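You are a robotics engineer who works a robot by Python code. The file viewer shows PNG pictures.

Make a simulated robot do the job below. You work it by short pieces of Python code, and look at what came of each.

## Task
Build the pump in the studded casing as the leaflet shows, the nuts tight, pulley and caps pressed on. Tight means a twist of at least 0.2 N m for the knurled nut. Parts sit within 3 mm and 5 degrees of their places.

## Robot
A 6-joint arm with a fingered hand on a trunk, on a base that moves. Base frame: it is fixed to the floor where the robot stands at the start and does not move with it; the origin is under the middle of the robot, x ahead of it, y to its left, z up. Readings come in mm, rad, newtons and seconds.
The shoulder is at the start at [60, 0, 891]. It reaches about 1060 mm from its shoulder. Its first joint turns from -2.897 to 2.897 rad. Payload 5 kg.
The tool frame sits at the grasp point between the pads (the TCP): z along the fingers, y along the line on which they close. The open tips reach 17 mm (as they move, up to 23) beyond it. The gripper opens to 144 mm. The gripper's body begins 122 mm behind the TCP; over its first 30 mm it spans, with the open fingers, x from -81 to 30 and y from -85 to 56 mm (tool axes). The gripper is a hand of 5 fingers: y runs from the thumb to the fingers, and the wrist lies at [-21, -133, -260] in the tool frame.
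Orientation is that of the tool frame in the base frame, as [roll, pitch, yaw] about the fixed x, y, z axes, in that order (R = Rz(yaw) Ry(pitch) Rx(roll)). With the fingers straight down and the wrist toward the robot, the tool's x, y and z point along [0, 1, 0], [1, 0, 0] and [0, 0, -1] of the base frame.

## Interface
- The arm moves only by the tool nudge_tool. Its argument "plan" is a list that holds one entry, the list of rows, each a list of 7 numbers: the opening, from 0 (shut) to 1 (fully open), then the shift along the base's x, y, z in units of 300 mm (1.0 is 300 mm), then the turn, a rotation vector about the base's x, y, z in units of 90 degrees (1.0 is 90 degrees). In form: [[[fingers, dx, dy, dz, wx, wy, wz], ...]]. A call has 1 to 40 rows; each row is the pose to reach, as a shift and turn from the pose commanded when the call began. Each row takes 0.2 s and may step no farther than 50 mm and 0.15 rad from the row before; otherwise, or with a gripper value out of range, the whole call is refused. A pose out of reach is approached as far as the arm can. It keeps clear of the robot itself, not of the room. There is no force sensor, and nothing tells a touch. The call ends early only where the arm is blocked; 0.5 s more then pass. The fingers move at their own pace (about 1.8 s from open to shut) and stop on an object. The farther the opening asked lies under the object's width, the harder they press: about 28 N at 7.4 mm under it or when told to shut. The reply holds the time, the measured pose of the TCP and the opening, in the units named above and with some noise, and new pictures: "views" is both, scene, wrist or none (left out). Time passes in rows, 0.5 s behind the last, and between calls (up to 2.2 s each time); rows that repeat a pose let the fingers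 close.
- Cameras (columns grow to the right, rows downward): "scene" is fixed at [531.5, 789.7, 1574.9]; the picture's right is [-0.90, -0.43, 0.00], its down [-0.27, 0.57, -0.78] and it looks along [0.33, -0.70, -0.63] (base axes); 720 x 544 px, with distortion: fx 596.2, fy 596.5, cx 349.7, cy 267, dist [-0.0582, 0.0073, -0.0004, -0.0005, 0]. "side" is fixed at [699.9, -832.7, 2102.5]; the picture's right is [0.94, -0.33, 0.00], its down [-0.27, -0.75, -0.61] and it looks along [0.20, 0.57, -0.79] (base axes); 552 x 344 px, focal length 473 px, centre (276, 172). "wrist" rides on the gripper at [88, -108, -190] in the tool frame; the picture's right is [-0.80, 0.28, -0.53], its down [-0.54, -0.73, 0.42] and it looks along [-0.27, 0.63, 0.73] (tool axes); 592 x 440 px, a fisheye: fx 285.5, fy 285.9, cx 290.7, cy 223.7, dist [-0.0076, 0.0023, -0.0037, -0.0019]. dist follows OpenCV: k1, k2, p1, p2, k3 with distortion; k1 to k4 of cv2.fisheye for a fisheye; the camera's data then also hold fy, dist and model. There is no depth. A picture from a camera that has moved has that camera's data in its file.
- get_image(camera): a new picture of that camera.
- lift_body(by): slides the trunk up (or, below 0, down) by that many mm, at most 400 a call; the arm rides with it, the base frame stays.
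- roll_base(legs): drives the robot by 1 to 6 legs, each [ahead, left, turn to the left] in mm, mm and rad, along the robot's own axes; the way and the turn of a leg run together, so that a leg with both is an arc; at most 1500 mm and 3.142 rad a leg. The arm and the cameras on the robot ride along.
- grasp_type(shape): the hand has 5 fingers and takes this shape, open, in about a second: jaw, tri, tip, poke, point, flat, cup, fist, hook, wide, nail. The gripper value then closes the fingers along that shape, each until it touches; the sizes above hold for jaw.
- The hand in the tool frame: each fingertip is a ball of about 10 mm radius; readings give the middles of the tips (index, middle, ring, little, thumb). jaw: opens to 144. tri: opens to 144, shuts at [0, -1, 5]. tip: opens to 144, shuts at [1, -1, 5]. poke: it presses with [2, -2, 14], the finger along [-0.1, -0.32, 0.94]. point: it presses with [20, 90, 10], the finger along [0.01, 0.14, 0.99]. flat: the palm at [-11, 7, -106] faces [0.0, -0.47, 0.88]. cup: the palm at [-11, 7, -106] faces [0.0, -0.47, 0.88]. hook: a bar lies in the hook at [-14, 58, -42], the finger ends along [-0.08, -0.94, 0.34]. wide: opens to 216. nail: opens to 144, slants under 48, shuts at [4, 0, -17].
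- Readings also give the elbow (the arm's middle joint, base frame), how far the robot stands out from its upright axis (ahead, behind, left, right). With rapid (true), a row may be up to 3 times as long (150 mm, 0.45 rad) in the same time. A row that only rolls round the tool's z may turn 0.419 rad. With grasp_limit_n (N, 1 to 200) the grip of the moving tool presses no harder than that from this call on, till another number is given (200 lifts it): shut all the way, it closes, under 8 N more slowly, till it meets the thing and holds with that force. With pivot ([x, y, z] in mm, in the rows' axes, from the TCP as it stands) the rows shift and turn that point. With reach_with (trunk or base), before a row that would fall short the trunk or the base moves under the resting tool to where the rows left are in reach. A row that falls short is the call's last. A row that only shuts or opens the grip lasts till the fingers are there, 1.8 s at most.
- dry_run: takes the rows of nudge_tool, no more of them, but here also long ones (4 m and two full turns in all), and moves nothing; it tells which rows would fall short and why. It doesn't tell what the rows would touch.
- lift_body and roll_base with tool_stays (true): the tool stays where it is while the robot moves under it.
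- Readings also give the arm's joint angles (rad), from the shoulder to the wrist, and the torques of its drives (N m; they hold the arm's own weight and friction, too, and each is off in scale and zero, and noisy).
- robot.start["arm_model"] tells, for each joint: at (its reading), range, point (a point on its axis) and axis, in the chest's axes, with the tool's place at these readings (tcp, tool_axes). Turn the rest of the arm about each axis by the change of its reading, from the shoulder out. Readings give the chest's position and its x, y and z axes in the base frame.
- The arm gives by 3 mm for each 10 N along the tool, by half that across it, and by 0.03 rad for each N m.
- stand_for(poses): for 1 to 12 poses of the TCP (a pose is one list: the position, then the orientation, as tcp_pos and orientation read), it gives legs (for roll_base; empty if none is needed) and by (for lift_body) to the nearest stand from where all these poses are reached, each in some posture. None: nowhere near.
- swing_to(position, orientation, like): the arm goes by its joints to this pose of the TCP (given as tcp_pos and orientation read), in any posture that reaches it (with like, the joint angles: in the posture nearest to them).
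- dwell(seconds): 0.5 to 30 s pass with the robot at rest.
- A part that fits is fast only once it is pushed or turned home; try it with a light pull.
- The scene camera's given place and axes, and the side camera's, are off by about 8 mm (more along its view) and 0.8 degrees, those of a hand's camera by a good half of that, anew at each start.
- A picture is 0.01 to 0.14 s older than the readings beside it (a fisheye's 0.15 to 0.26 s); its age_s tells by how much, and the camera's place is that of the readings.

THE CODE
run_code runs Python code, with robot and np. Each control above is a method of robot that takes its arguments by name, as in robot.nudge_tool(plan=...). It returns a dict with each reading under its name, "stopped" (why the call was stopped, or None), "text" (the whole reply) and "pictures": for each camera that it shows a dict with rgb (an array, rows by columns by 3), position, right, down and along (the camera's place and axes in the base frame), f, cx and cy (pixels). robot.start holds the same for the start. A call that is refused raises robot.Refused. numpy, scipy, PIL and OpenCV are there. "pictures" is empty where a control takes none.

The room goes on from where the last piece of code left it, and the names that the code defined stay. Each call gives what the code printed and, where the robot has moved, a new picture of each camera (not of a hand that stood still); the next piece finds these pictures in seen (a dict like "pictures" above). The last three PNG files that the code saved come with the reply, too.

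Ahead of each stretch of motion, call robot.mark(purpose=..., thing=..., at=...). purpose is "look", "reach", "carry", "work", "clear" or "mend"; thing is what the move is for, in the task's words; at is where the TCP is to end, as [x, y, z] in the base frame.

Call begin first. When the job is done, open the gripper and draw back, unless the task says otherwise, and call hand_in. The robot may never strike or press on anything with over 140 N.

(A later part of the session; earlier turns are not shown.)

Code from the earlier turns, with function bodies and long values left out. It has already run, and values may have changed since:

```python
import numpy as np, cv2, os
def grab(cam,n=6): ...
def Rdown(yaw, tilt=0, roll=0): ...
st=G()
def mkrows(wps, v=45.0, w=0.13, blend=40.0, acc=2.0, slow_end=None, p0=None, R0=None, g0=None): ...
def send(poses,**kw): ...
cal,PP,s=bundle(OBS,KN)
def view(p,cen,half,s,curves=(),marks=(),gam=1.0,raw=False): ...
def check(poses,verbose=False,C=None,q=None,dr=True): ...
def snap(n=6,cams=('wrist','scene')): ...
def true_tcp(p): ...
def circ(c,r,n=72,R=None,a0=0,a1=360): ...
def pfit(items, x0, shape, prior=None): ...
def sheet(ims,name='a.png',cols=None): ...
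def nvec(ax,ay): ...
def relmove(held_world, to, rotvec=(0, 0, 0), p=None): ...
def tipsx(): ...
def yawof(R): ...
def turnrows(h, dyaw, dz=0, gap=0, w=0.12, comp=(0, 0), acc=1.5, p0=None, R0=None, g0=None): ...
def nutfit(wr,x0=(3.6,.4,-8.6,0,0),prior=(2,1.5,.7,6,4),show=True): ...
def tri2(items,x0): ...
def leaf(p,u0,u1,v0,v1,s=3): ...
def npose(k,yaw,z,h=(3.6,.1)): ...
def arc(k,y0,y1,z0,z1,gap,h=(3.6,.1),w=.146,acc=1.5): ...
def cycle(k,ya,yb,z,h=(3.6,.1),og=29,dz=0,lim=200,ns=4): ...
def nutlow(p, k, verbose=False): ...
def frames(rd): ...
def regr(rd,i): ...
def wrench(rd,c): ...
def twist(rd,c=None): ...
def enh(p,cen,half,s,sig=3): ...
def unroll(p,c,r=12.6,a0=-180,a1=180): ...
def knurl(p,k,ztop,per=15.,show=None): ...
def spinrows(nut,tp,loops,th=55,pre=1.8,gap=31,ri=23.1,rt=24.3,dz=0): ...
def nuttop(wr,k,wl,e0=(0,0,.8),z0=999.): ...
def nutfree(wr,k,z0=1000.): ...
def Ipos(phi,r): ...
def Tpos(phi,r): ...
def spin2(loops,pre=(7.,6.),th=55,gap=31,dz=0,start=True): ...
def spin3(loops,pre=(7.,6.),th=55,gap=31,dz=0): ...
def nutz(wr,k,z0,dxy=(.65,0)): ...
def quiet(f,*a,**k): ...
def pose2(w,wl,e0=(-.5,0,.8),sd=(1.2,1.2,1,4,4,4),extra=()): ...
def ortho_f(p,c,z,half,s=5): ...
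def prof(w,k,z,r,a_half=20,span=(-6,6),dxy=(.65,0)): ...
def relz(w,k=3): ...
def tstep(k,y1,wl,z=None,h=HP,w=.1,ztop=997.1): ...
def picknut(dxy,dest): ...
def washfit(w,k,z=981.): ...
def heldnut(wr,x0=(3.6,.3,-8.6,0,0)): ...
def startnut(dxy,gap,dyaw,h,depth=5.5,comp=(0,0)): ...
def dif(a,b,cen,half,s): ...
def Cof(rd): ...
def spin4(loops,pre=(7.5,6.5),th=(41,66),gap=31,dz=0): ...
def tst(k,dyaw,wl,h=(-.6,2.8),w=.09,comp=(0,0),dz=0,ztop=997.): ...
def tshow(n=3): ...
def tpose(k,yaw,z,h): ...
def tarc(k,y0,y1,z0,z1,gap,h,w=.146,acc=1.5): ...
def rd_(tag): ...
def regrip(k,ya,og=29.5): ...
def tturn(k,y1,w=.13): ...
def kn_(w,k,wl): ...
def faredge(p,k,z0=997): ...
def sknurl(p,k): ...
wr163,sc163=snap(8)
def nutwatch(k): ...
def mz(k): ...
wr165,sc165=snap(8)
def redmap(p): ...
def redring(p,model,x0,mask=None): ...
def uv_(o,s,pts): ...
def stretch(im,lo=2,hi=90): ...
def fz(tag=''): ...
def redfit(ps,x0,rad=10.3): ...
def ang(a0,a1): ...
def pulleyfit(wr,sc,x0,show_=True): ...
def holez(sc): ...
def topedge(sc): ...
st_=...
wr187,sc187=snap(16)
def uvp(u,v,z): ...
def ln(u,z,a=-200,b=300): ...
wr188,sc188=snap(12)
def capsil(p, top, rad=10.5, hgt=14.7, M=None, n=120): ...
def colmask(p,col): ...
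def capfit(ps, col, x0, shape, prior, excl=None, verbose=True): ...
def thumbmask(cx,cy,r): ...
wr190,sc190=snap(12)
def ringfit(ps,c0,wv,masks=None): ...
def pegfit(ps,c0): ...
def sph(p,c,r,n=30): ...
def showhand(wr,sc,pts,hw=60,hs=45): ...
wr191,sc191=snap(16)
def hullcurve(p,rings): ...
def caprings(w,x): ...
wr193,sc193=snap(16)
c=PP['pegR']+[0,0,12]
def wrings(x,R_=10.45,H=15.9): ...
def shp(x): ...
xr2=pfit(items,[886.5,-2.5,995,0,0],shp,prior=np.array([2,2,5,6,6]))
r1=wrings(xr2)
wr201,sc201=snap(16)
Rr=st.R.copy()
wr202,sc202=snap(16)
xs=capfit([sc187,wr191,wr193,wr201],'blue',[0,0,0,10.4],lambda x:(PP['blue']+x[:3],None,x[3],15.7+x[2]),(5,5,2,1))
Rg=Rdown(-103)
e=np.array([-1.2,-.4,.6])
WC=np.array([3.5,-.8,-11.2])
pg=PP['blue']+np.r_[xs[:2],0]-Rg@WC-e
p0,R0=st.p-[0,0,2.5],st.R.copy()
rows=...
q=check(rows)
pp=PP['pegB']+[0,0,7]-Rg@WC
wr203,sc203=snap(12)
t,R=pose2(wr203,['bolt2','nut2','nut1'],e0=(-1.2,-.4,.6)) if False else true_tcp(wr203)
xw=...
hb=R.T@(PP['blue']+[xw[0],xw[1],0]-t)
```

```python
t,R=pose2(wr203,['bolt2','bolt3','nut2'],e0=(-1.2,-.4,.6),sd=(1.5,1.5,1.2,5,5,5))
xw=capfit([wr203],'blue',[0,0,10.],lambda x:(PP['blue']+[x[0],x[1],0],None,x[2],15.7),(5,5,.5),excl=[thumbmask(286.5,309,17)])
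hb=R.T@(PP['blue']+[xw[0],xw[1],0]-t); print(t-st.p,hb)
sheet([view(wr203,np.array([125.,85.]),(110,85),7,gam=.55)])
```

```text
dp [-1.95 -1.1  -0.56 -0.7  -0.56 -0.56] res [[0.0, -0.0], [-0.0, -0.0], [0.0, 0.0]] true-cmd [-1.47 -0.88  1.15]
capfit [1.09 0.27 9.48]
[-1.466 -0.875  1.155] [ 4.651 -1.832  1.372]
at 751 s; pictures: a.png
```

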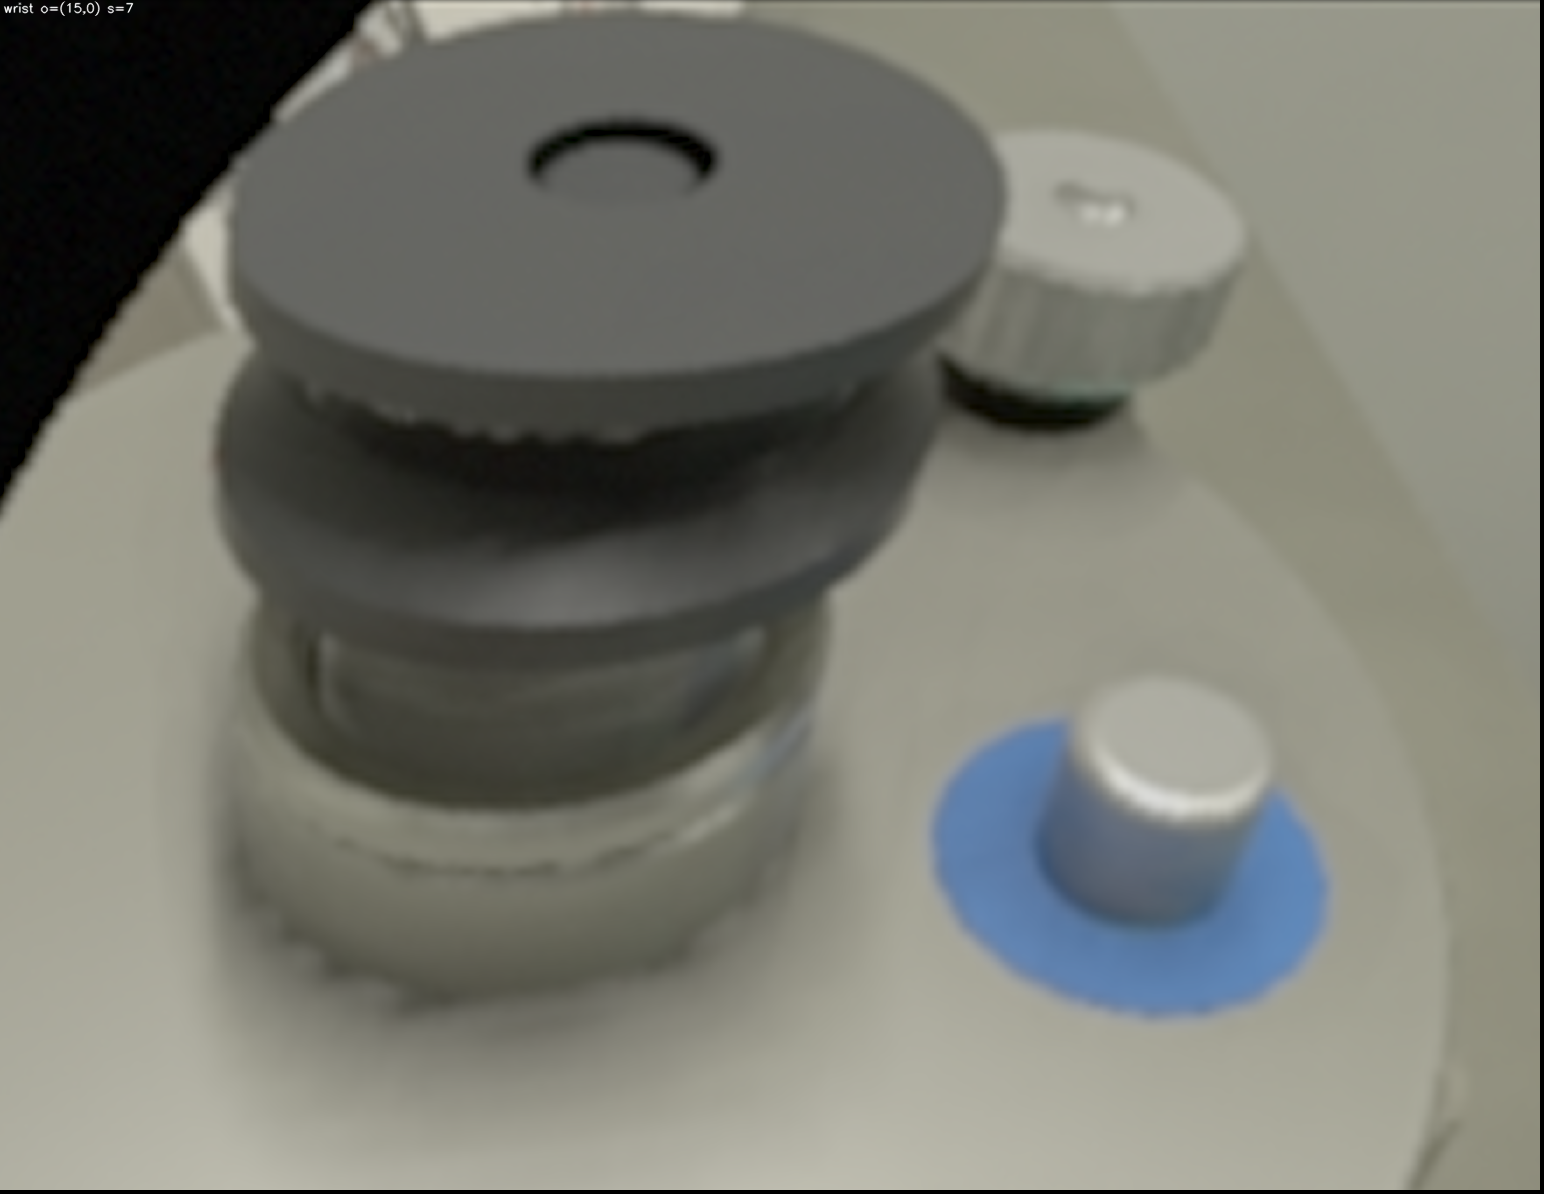

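```python
Rr=st.R.copy(); pg=st.p+R@(hb-np.array([3.4,-.9,-11.8]))
r=send(mkrows([(pg,Rr,26)],v=6,acc=1)+[(pg,Rr,23),(pg,Rr,18)]+[(pg,Rr,0)]*5,grasp_limit_n=22); fz()
tp=tipsx(); dd=np.linalg.norm(tp[0]-tp[2])
if 32<dd<42:
    robot.mark(purpose="carry",thing="blue cap",at=[811.,8.,985.])
    r=send(mkrows([(pg+[0,0,14],Rr,0)],v=4,acc=1.2)); fz()
wr204,sc204=snap(16); t,R=true_tcp(wr204); c=t+R@[3.5,-1,-11]; rr=caprings(wr204,[3.5,-1.2,-11,0,0,10.45,15.9])
sheet([view(wr204,c-[0,0,4],22,18,curves=[hullcurve(wr204,rr[:3])[::5],rr[1][::3]],gam=.7),view(sc204,c-[0,0,8],16,25,curves=[hullcurve(sc204,rr[:3])[::5]],gam=.7)],cols=2)
```

```text
t 754.5 tcp [694.3, 23.0, 865.7] yaw -103.1 gap 14.9 q [-1.13  0.79  1.61 -0.47  1.66  2.68] tq [ -0.9 -18.8 -12.3   0.3   0.8   0. ] chest 1180.9 tips [3.6, 16.3, -16.0] [-11.8, -4.2, -82.5] [3.3, -18.6, -18.1]
  rows 11 err [ 1.3 -0.2  2. ] [-0.003 -0.001 -0.001]
     F [-0.6  1.2 -1.9] tips [[5.0, 17.5, -17.3], [3.8, -19.2, -18.3]] d 36.7
t 755.8 tcp [692.8, 23.9, 876.9] yaw -102.9 gap 13.1 q [-1.14  0.77  1.61 -0.48  1.69  2.67] tq [  0.4 -19.4 -12.5  -0.1   1.2  -0.1] chest 1180.9 tips [4.9, 15.8, -15.4] [-12.9, -2.9, -83.4] [4.1, -18.9, -18.2]
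  rows 5 err [-0.2  0.7 -0.8] [-0.003 -0.     0.001]
     F [ 0.4 -0.7  0.8] tips [[5.8, 16.3, -16.3], [5.0, -18.4, -18.3]] d 34.8
  cam-tcp err [-0.93  1.88  0.8 ] [-0.002 -0.001  0.003]
at 756 s; pictures: scene, wrist, side, a.png
```

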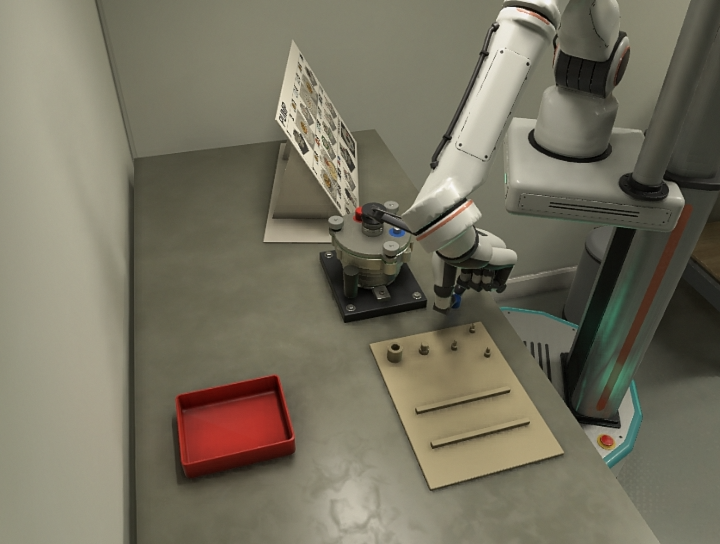

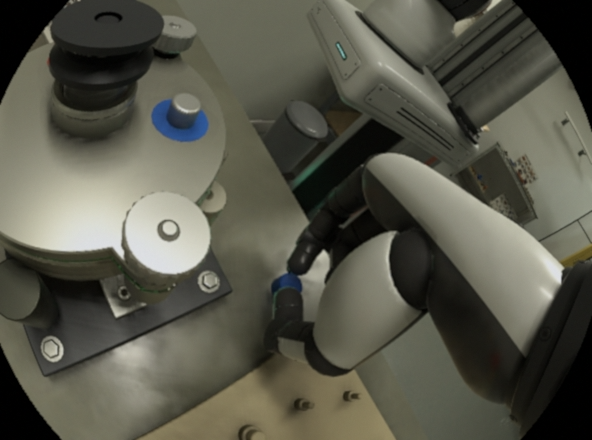

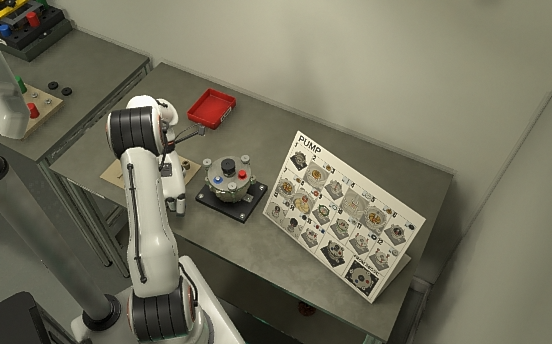

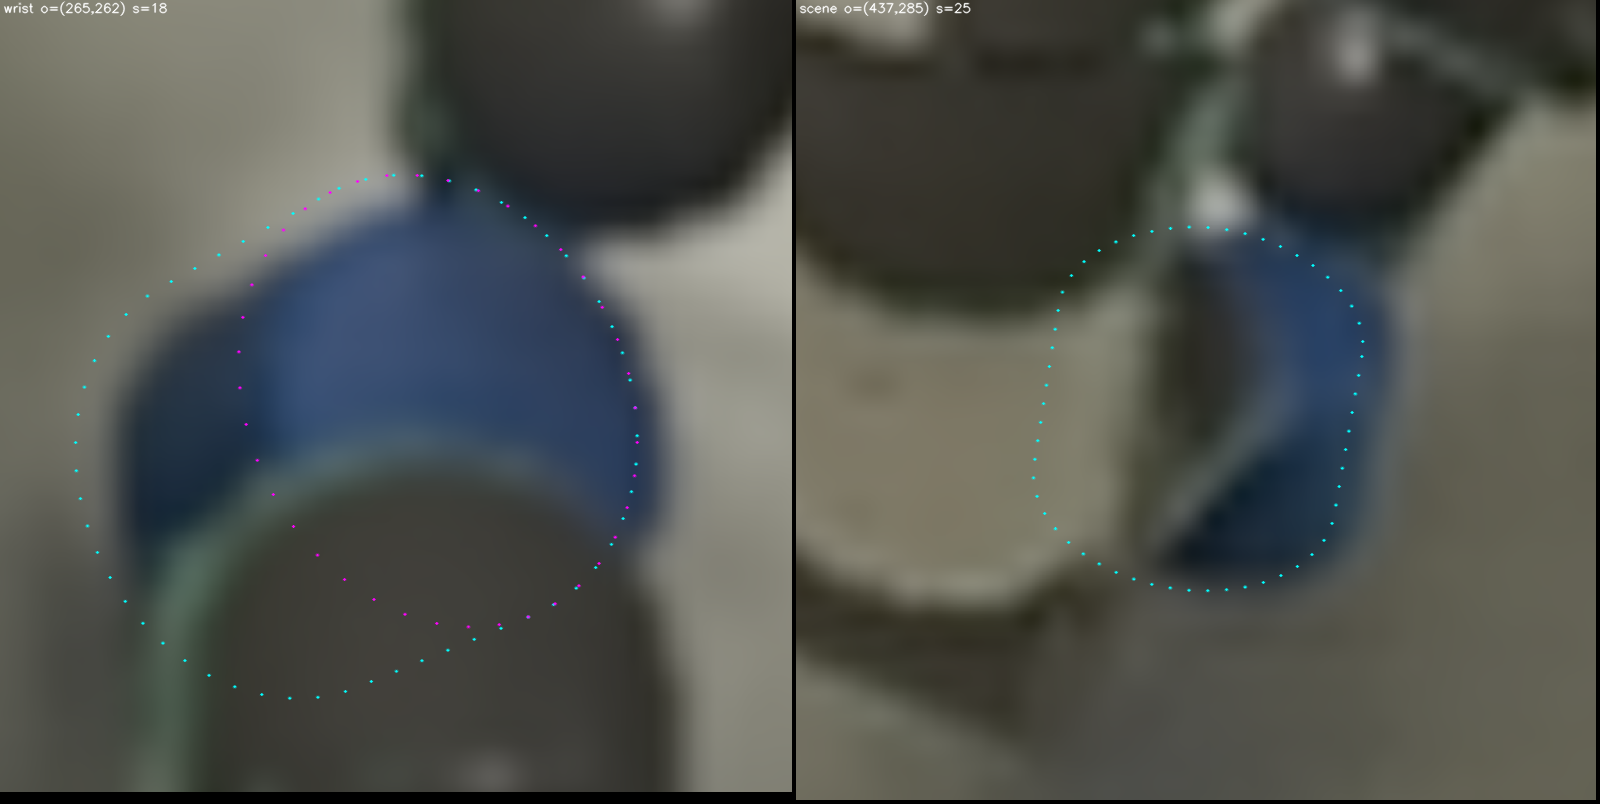

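```python
t,R=pose2(wr204,['bolt2','bolt3','nut2'],e0=(-1.2,-.4,.6),sd=(1.5,1.5,1.2,5,5,5))
def shp(x):
    r1=caprings(wr204,np.r_[x,10.45,15.9]); return [hullcurve(wr204,r1[:3]),r1[1],hullcurve(sc204,r1[:3])]
items=[(wr204,0,uv_((265,262),18,[(400,195),(300,245),(200,300),(125,385),(113,470),(135,565),(670,450),(645,330),(655,545),(600,265)])),
       (wr204,1,uv_((265,262),18,[(262,360),(268,440)])),
       (sc204,2,uv_((437,285),25,[(610,330),(590,450),(560,550),(470,595),(400,590)]))]
xb2=pfit(items,[2,-1.2,-11,0,0],shp,prior=np.array([3,2,1.2,8,6]))
cv=shp(xb2)
sheet([view(wr204,c-[0,0,4],22,18,curves=[cv[0][::5],cv[1][::3]],gam=.7),view(sc204,c-[0,0,8],16,25,curves=[cv[2][::5]],gam=.7),st_(wr204,[288,283],30,8),st_(wr191,[288,283],30,8),st_(wr190,[288,283],30,8)],cols=2)
```

```text
dp [-1.35 -2.14 -1.69 -2.2  -1.38 -0.46] res [[-0.1, -0.0], [0.1, -0.1], [0.0, 0.0]] true-cmd [-2.27 -0.26 -0.89]
pfit [  2.38  -1.87 -12.1    2.08  -2.44] res [ 0.   0.1  0.  -0.1  0.   0.1  0.2 -0.1 -0.1 -0.1  0.1  0.  -0.3  0.1  0.2 -0.  -0.   0.  -0.1 -0.3  0.1 -0.1]
at 756 s; pictures: a.png
```

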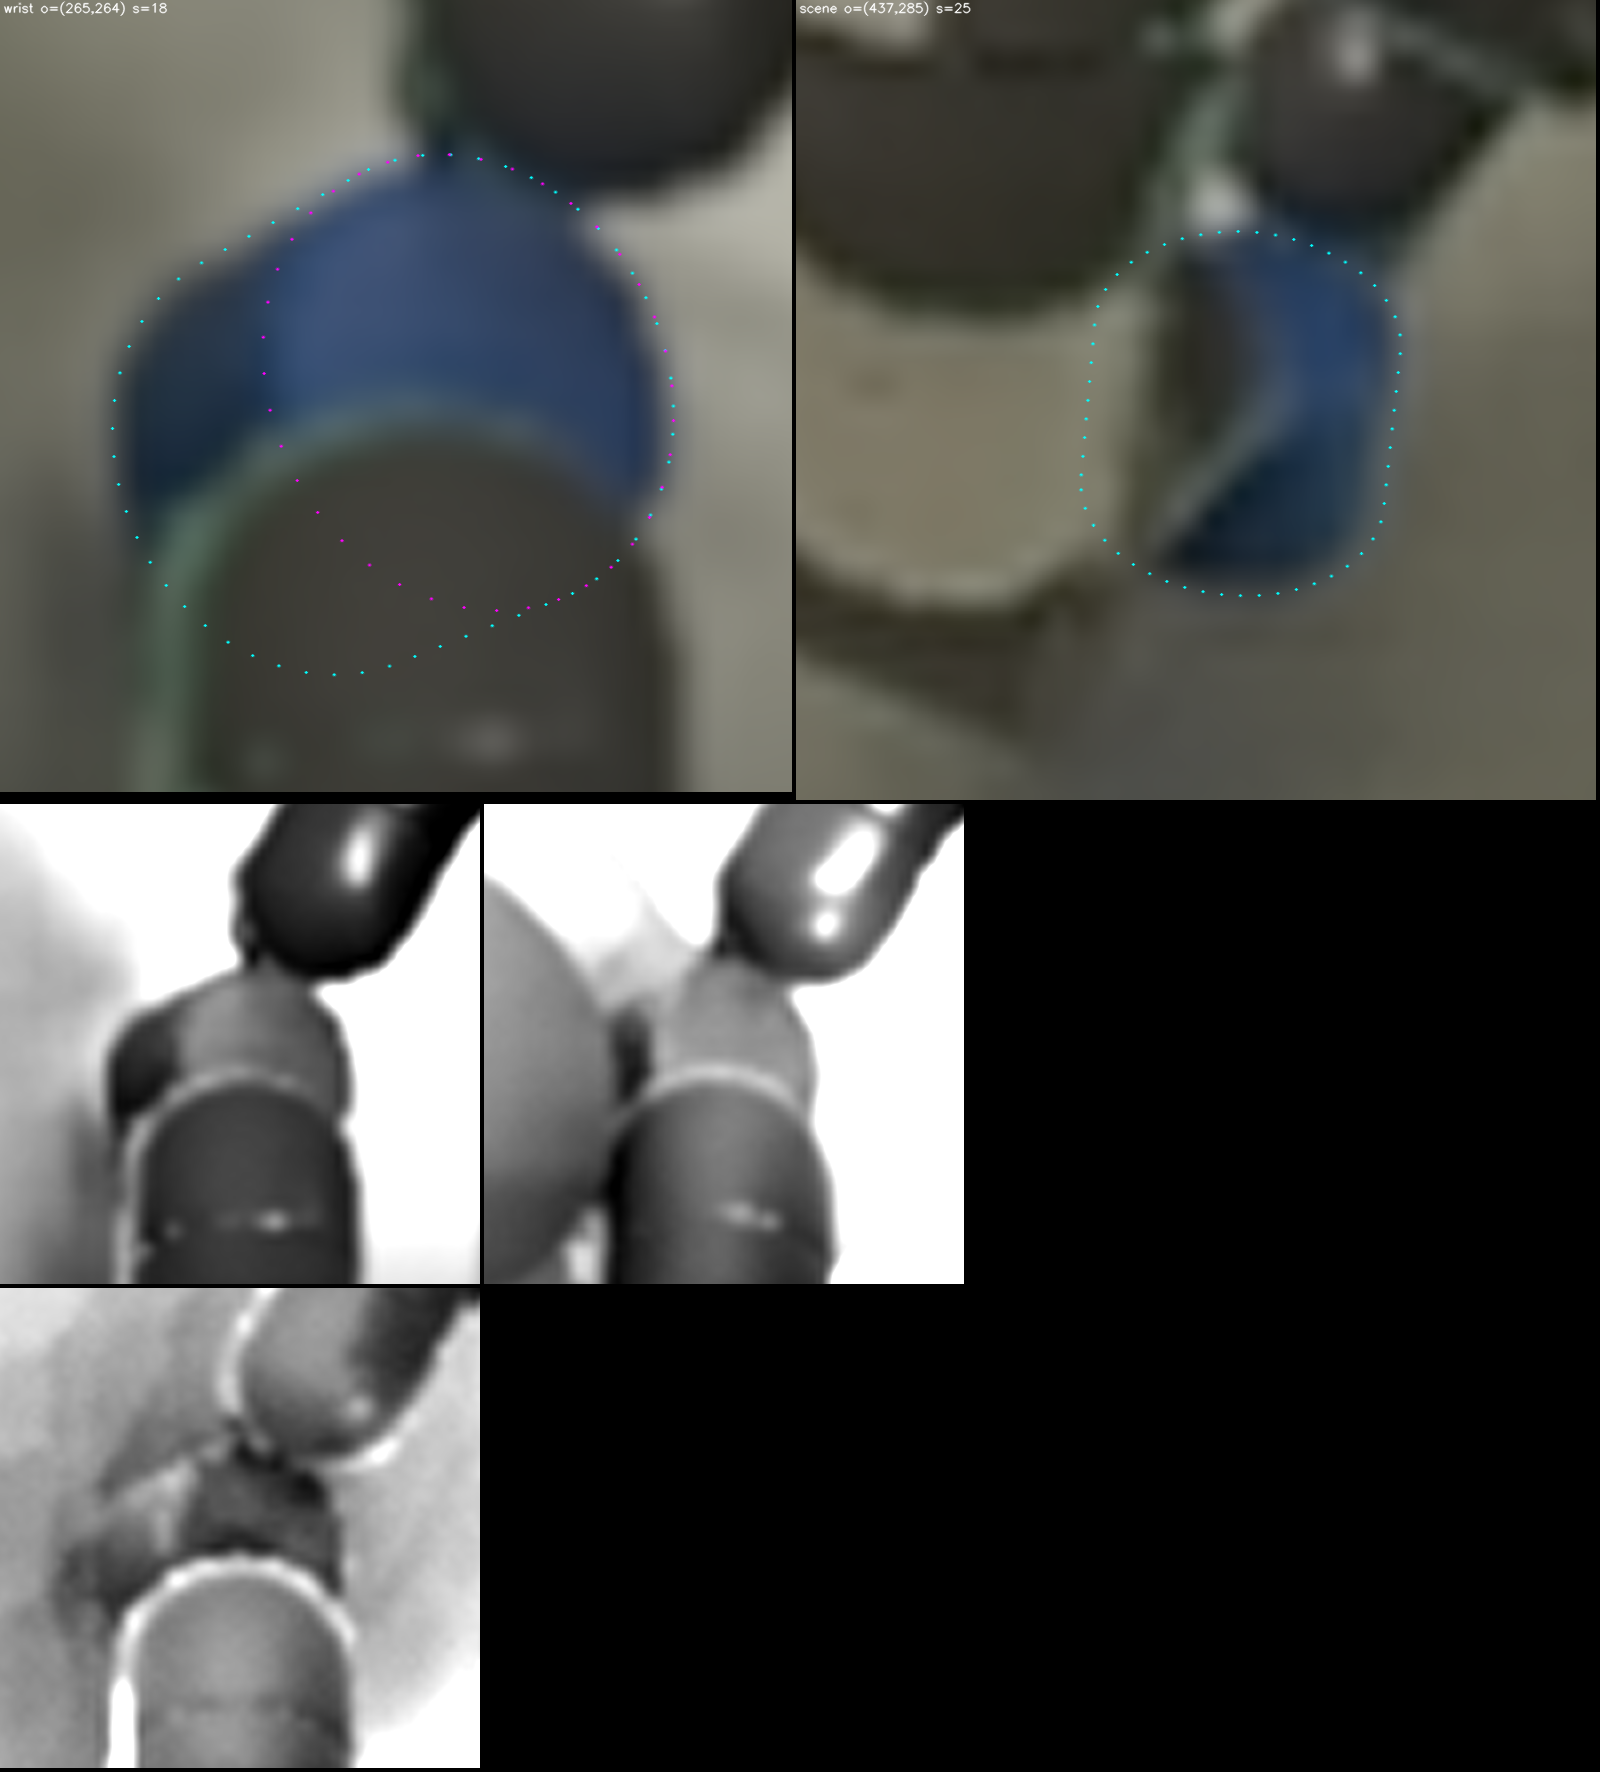

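```python
Rg=Rdown(-98); e=np.array([-1.4,-.6,.7]); hC=xb2[:3].copy()
pg=PP['pegB']+[-.8,0,15.9+6]-Rg@hC-e
robot.mark(purpose="carry",thing="blue cap",at=[float(v) for v in pg])
rows=mkrows([(np.r_[st.p[:2]+[14,-2],1048],None,0),(pg+[0,0,50],Rg,0),(pg,Rg,0)],v=32,blend=[55,28],slow_end=(20,9),acc=2.5)
q=check(rows)
for p,R,g in rows: print(p.round(0),round(yawof(R)))
r=send(rows); fz()
wr205,sc205=snap(16); t,R=pose2(wr205,['bolt1','bolt3','nut2','nut3'],e0=e); c=t+R@hC; sd205=grab('side',12)
rr=caprings(wr205,np.r_[xb2,10.45,15.9]); pc_=[circ(PP['pegB'],6.2,20),circ(PP['pegB']-[0,0,9.2],13.6,40)]
sheet([view(wr205,c-[0,0,8],28,14,curves=[hullcurve(wr205,rr[:3])[::5],rr[1][::3]]+pc_,gam=.6),view(sc205,c-[0,0,12],20,20,curves=[hullcurve(sc205,rr[:3])[::5]]+pc_,gam=.6),view(sd205,c-[0,0,12],20,20,curves=[hullcurve(sd205,rr[:3])[::8]]+pc_,gam=.6)],cols=2)
```

```text
n 15 min clear [242 133 285] max dq 0.08 min|q6| 1.7 q end [-0.95  0.6   0.    1.55 -0.78  1.98  2.31]
every row is in reach
[694.  23. 884.] -103
[695.  23. 902.] -103
[697.  23. 931.] -103
[700.  22. 962.] -103
[702.  22. 993.] -103
[ 710.   21. 1022.] -103
[ 732.   18. 1042.] -102
[ 762.   14. 1047.] -100
[ 792.   10. 1046.] -99
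[ 810.    8. 1034.] -98
[ 812.    7. 1021.] -98
[ 812.    7. 1012.] -98
[ 812.    7. 1003.] -98
[812.   7. 998.] -98
[812.   7. 996.] -98
t 759.2 tcp [813.1, 6.8, 997.3] yaw -98.4 gap 13.0 q [-0.95  0.6   1.55 -0.78  1.99  2.31] tq [  0.4 -19.7 -15.3  -0.2   0.8   0. ] chest 1180.9 tips [4.9, 15.8, -15.4] [-12.9, -2.9, -83.4] [4.1, -18.9, -18.2]
  rows 15 err [ 1.  -0.4  0.9] [-0.     0.002 -0.007]
     F [0.1 0.7 0.6] tips [[5.3, 16.6, -16.6], [4.4, -18.6, -18.6]] d 35.3
  cam-tcp err [0.12 0.12 1.77] [ 0.002  0.002 -0.003]
dp [-0.87 -1.61 -1.53 -1.76  0.4  -1.47] res [[0.2, 0.2], [-0.3, -0.3], [0.1, -0.1], [-0.0, 0.1]] true-cmd [-0.75 -1.48  0.24]
at 759 s; pictures: scene, wrist, side, a.png
```

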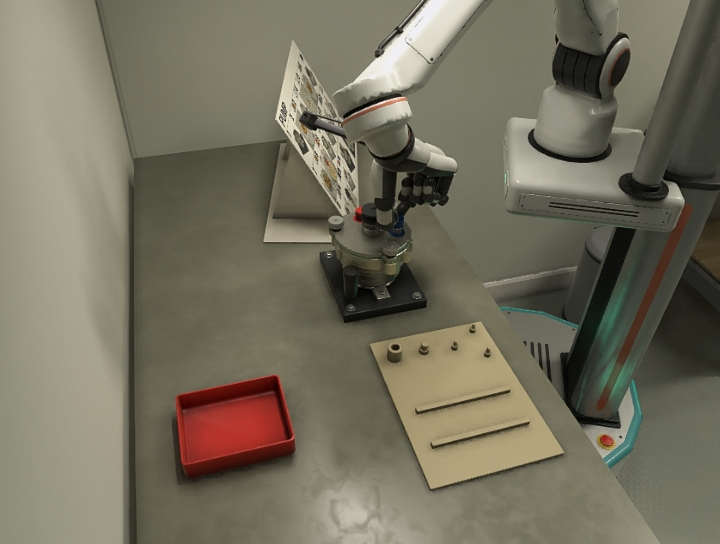

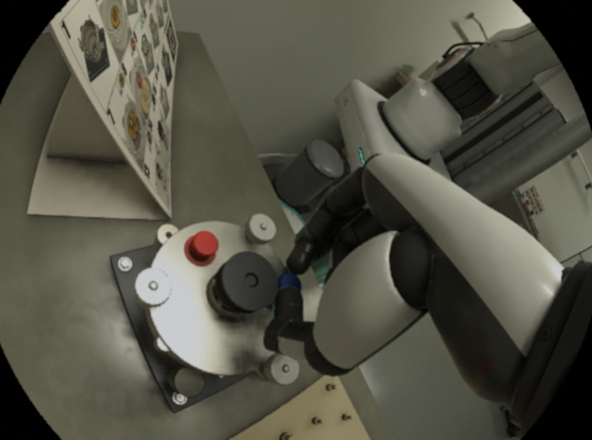

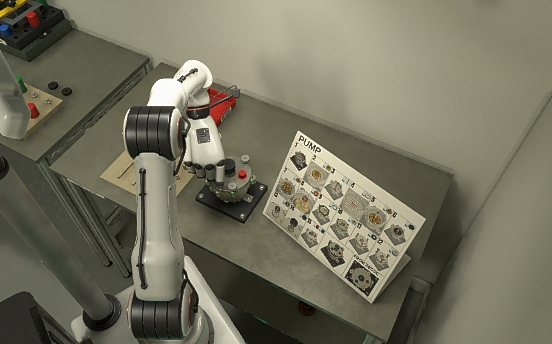

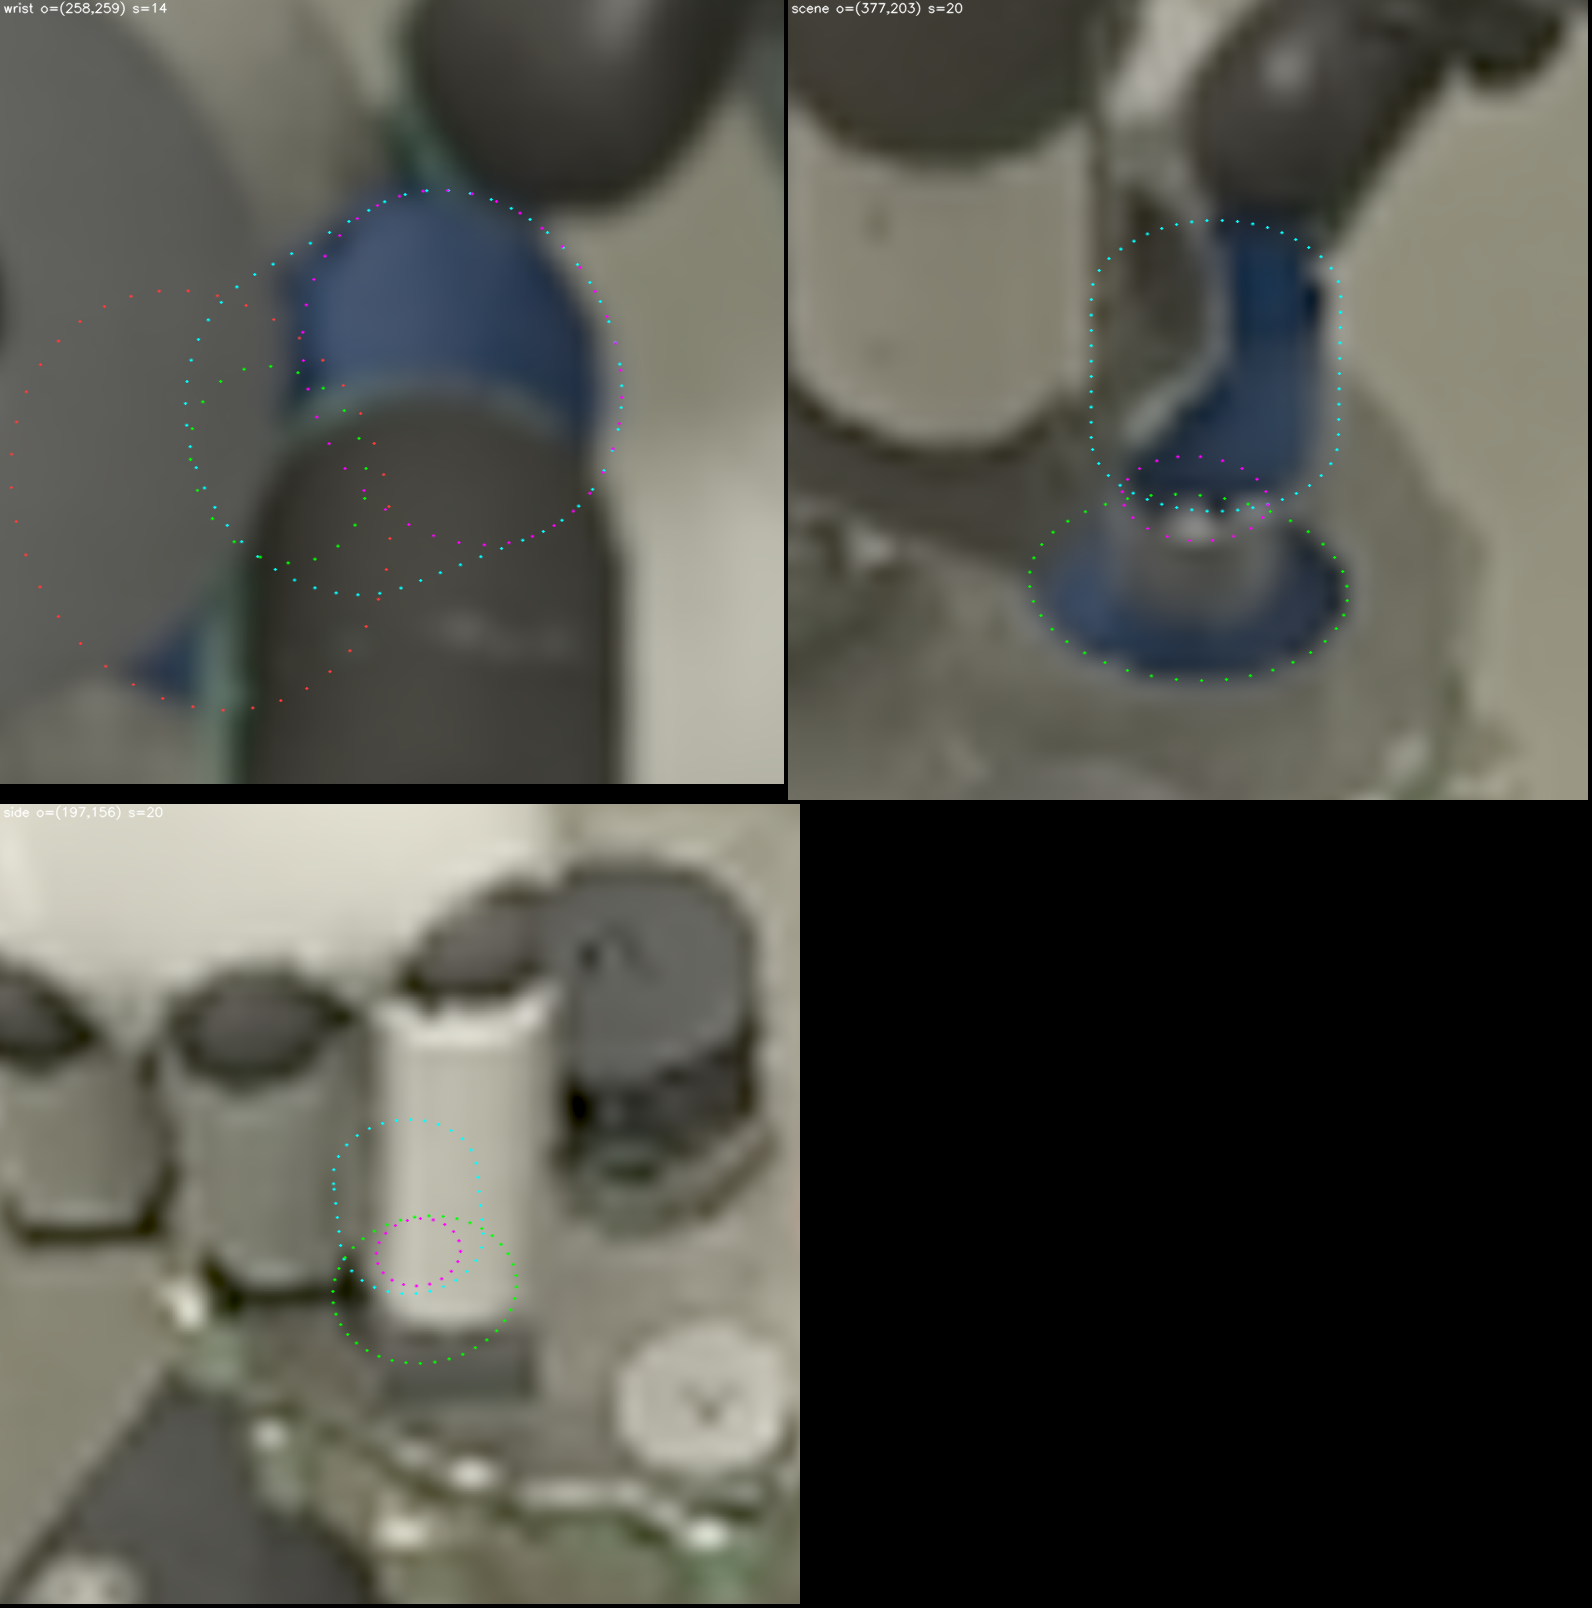

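```python
def shp(x):
    r1=caprings(wr205,np.r_[x,10.45,15.9]); return [hullcurve(wr205,r1[:3]),r1[1],hullcurve(sc205,r1[:3])]
items=[(wr205,0,uv_((258,259),14,[(400,180),(345,198),(285,243),(602,370),(597,440),(578,290),(548,235)])),
       (wr205,1,uv_((258,259),14,[(288,340)])),
       (sc205,2,uv_((377,203),20,[(542,300),(538,420),(520,478),(432,510),(362,497)]))]
xb3=pfit(items,xb2,shp,prior=np.array([2,2,1.2,6,4]))
t,R=true_tcp(wr205); cC=t+R@xb3[:3]; nC=R@nvec(xb3[3],xb3[4]); print('top',cC,'tilt',np.degrees(nC[:2]),'bottom',cC-15.9*nC,'peg',PP['pegB'])
xbl=ringfit([wr163,wr165,wr191,wr193,wr201,wr203,wr204,sc165,sc187,sc188,sc205],[814,8,978.2],np.array([-1.,0,1]))
pb=pegfit([wr191,wr193,wr201,wr203,wr204],xbl)
cv=shp(xb3)
sheet([view(wr205,c-[0,0,8],28,14,curves=[cv[0][::5],cv[1][::3]]+pc_,gam=.6),view(sc205,c-[0,0,12],20,20,curves=[cv[2][::5]]+pc_,gam=.6)],cols=2)
```

```text
pfit [  3.46  -1.39 -11.76   2.48   0.27] res [ 0.  -0.2  0.2  0.2 -0.1  0.2 -0.3 -0.   0.1  0.  -0.1 -0.2  0.1  0.2  0.1  0.1  0.   0.2]
top [ 814.984    6.569 1008.394] tilt [ 2.564 -0.639] bottom [814.273   6.746 992.511] peg [814.1   8.1 987.3]
fit [814.09   7.72 978.    13.79] +- [0.03 0.05 0.08 0.03] n [48, 48, 47, 47, 48, 48, 48, 49, 49, 49, 49] med 0.142
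fit [813.87   7.73 988.4    6.25] +- [0.08 0.14 0.17 0.06] n [48, 48, 48, 47, 48] med 0.258
at 759 s; pictures: a.png
```

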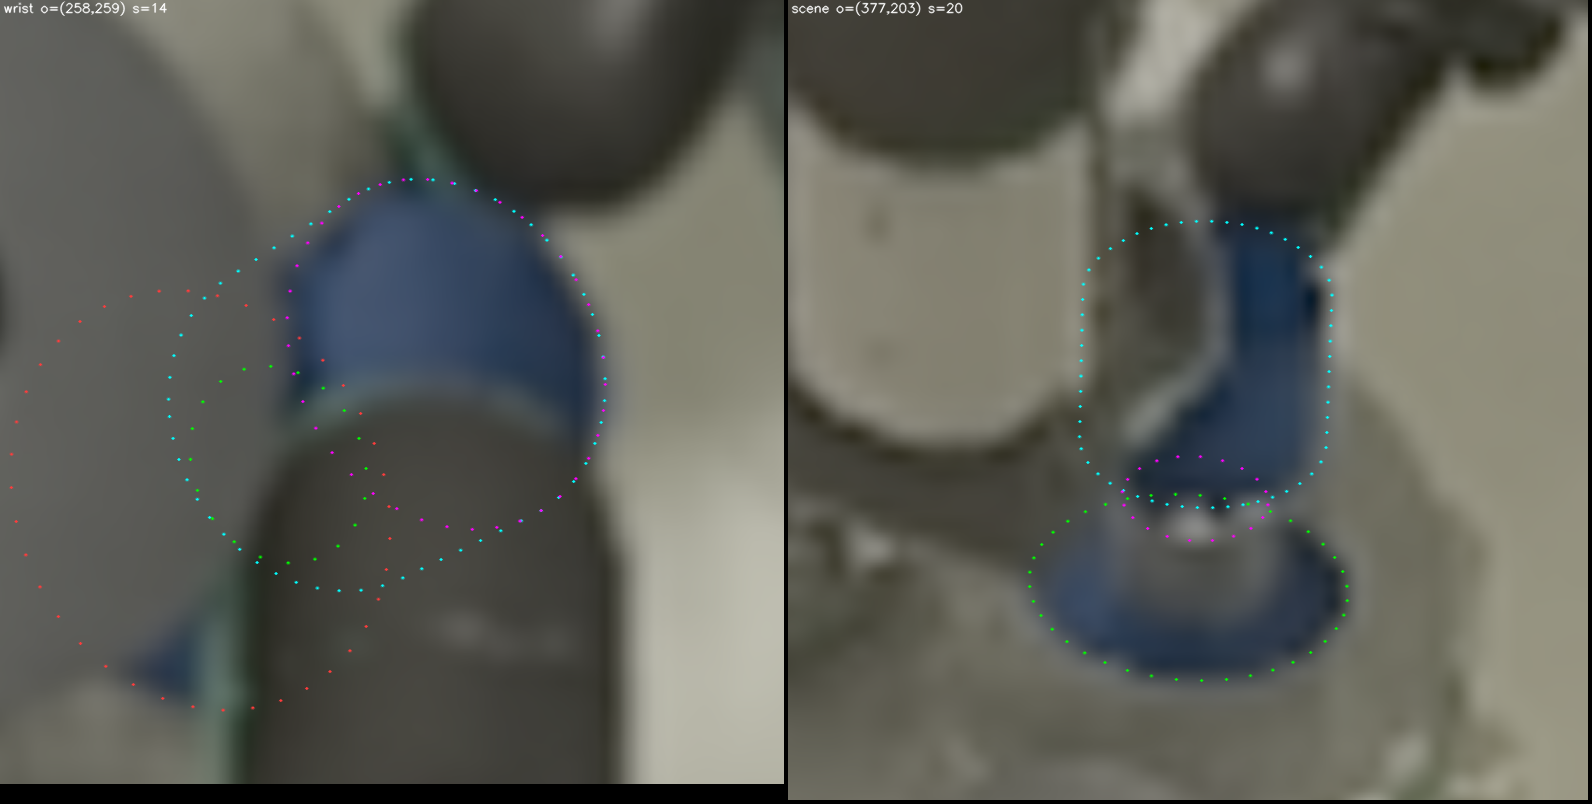

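```python
PP['pegB']=np.array([814.0,7.8,987.8]); bot=cC-15.9*nC
pA,RA=relmove(bot,PP['pegB']+[0,0,1.6],np.cross(nC,[0,0,1.])*.6,wr205); pB=pA-[0,0,3.8]
robot.mark(purpose="work",thing="blue cap",at=[float(v) for v in pB])
r=send(mkrows([(pA,RA,0),(pB,RA,0)],v=1.5,blend=.7,acc=1)); fz()
wr206,sc206=snap(16); t,R=pose2(wr206,['bolt1','bolt3','nut2','nut3'],e0=e); c=t+R@xb3[:3]; print(c)
rr=caprings(wr206,np.r_[xb3,10.45,15.9]); pc_=[circ(PP['pegB'],6.2,20),circ(PP['pegB']-[0,0,9.7],13.7,40)]
sheet([view(wr206,c-[0,0,8],28,14,curves=[hullcurve(wr206,rr[:3])[::5],rr[1][::3]],gam=.6),view(sc206,c-[0,0,12],20,20,curves=[hullcurve(sc206,rr[:3])[::5]]+pc_,gam=.6)],cols=2)
```

```text
t 760.9 tcp [814.2, 8.1, 990.1] yaw -98.4 gap 5.7 q [-0.96  0.62  1.54 -0.79  1.98  2.34] tq [ -0.  -18.9 -14.5  -0.4   1.   -0.1] chest 1181.0 tips [6.1, 10.2, -18.0] [-12.1, -4.1, -75.5] [3.9, -13.0, -19.1]
  rows 6 err [ 2.5 -0.2  0.7] [-0.004 -0.001 -0.007]
     F [-0.5 -1.2 -0.1] tips [[6.3, 10.6, -18.4], [5.0, -13.4, -19.5]] d 24.1
  cam-tcp err [ 2.19 -0.32  1.9 ] [-0.006 -0.001 -0.003]
dp [-2.32 -0.76 -2.3  -0.31  1.54 -1.25] res [[0.3, 0.3], [-0.3, -0.1], [-0.0, -0.1], [0.0, 0.0]] true-cmd [-0.13 -1.08 -0.4 ]
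[ 814.886    8.219 1000.85 ]
at 761 s; pictures: scene, wrist, side, a.png
```

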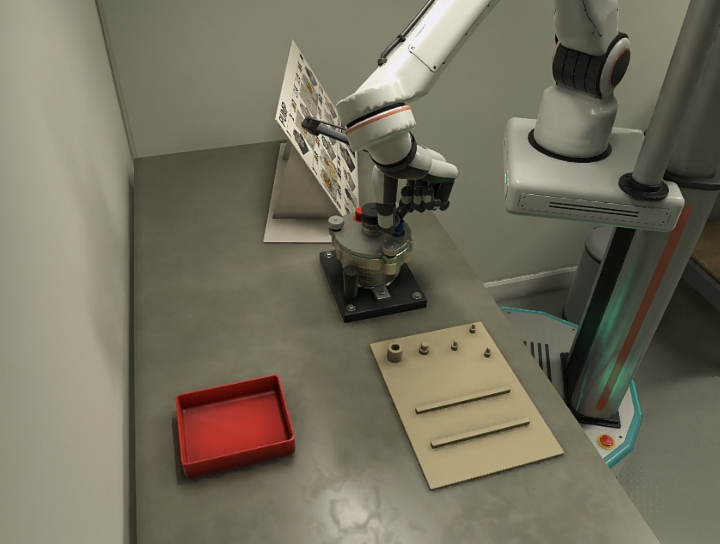

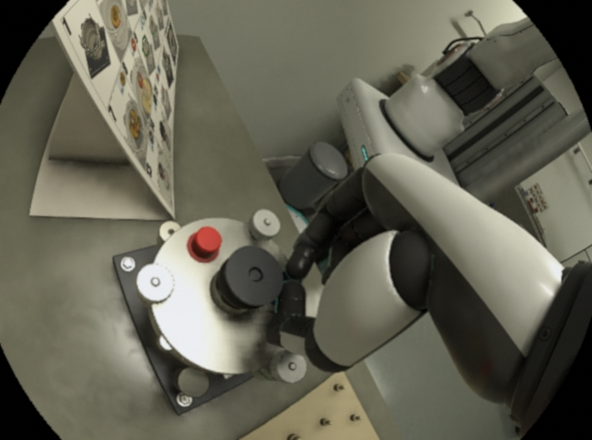

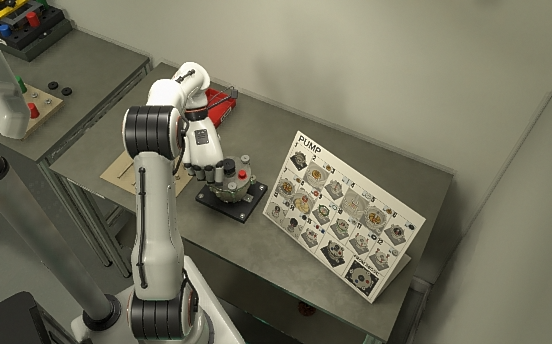

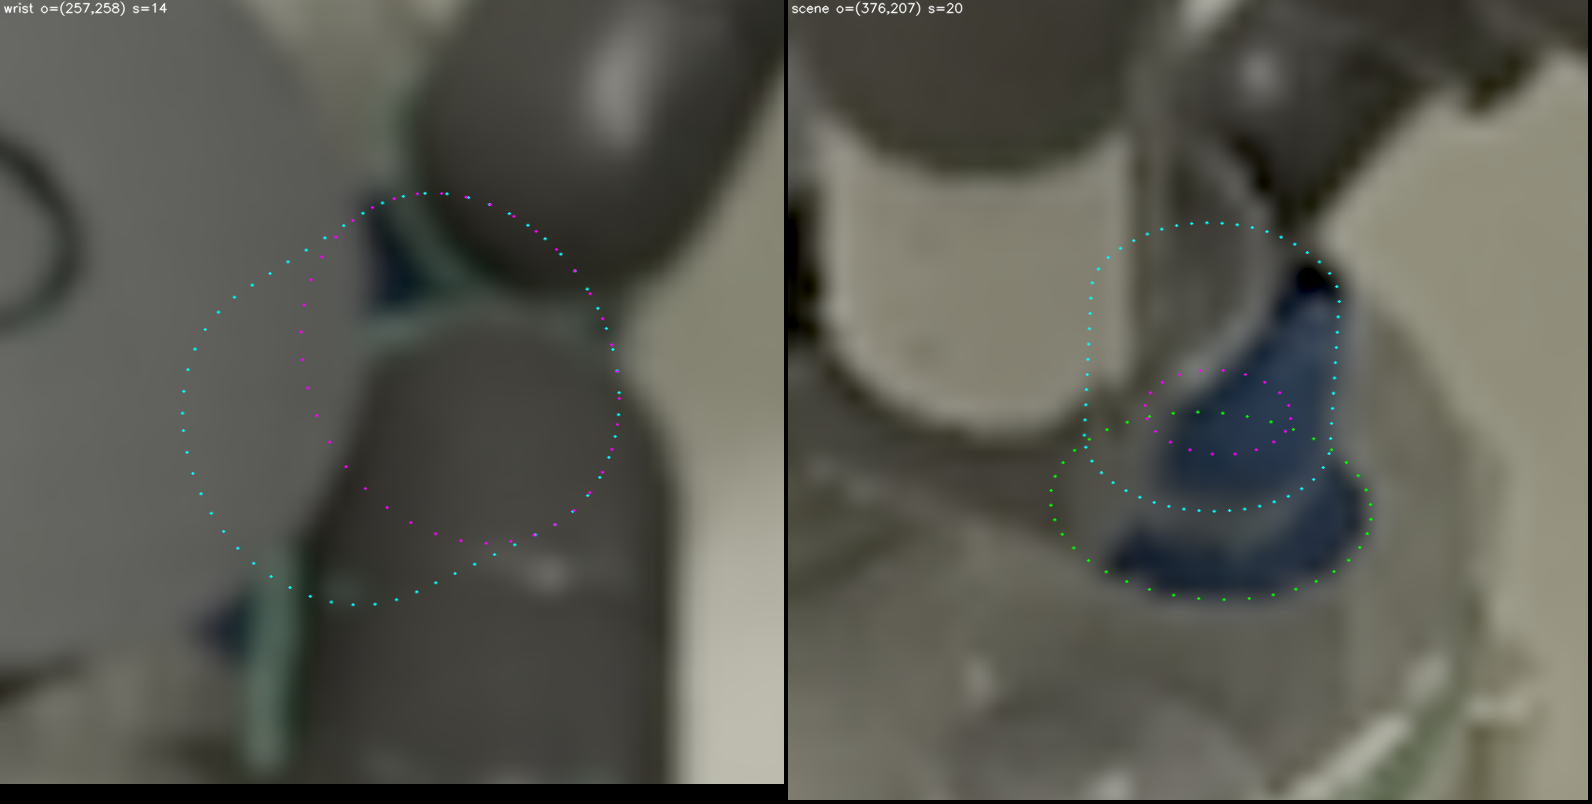

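```python
wr207,sc207=snap(16); sd207=grab('side',16); t,R=pose2(wr207,['bolt1','bolt3','nut2','nut3'],e0=e)
d=robot.dry_run(plan=[[[0,0,0,0,0,0,0]]]); print(d['text'])
sheet([view(wr207,c-[0,0,8],28,14,gam=.5),view(sc207,c-[0,0,12],16,25,gam=.45),view(sc206,c-[0,0,12],16,25,gam=.45),view(sd207,c-[0,0,12],20,20,gam=.6)],cols=2)
```

```text
cam-tcp err [ 2.19 -0.32  1.9 ] [-0.006 -0.001 -0.003]
dp [-2.32 -0.73 -2.3  -0.33  1.51 -1.39] res [[0.3, 0.3], [-0.3, -0.1], [-0.0, -0.1], [0.0, 0.0]] true-cmd [-0.13 -1.05 -0.4 ]
every row is in reach
fingertips at the last pose, as now bent (base frame): [[816.0, -3.0, 1008.0], [799.0, 15.0, 1064.0], [775.0, 22.0, 1075.0], [761.0, 26.0, 1082.0], [818.0, 21.0, 1009.0]]
at 761 s; pictures: scene, wrist, side, a.png
```

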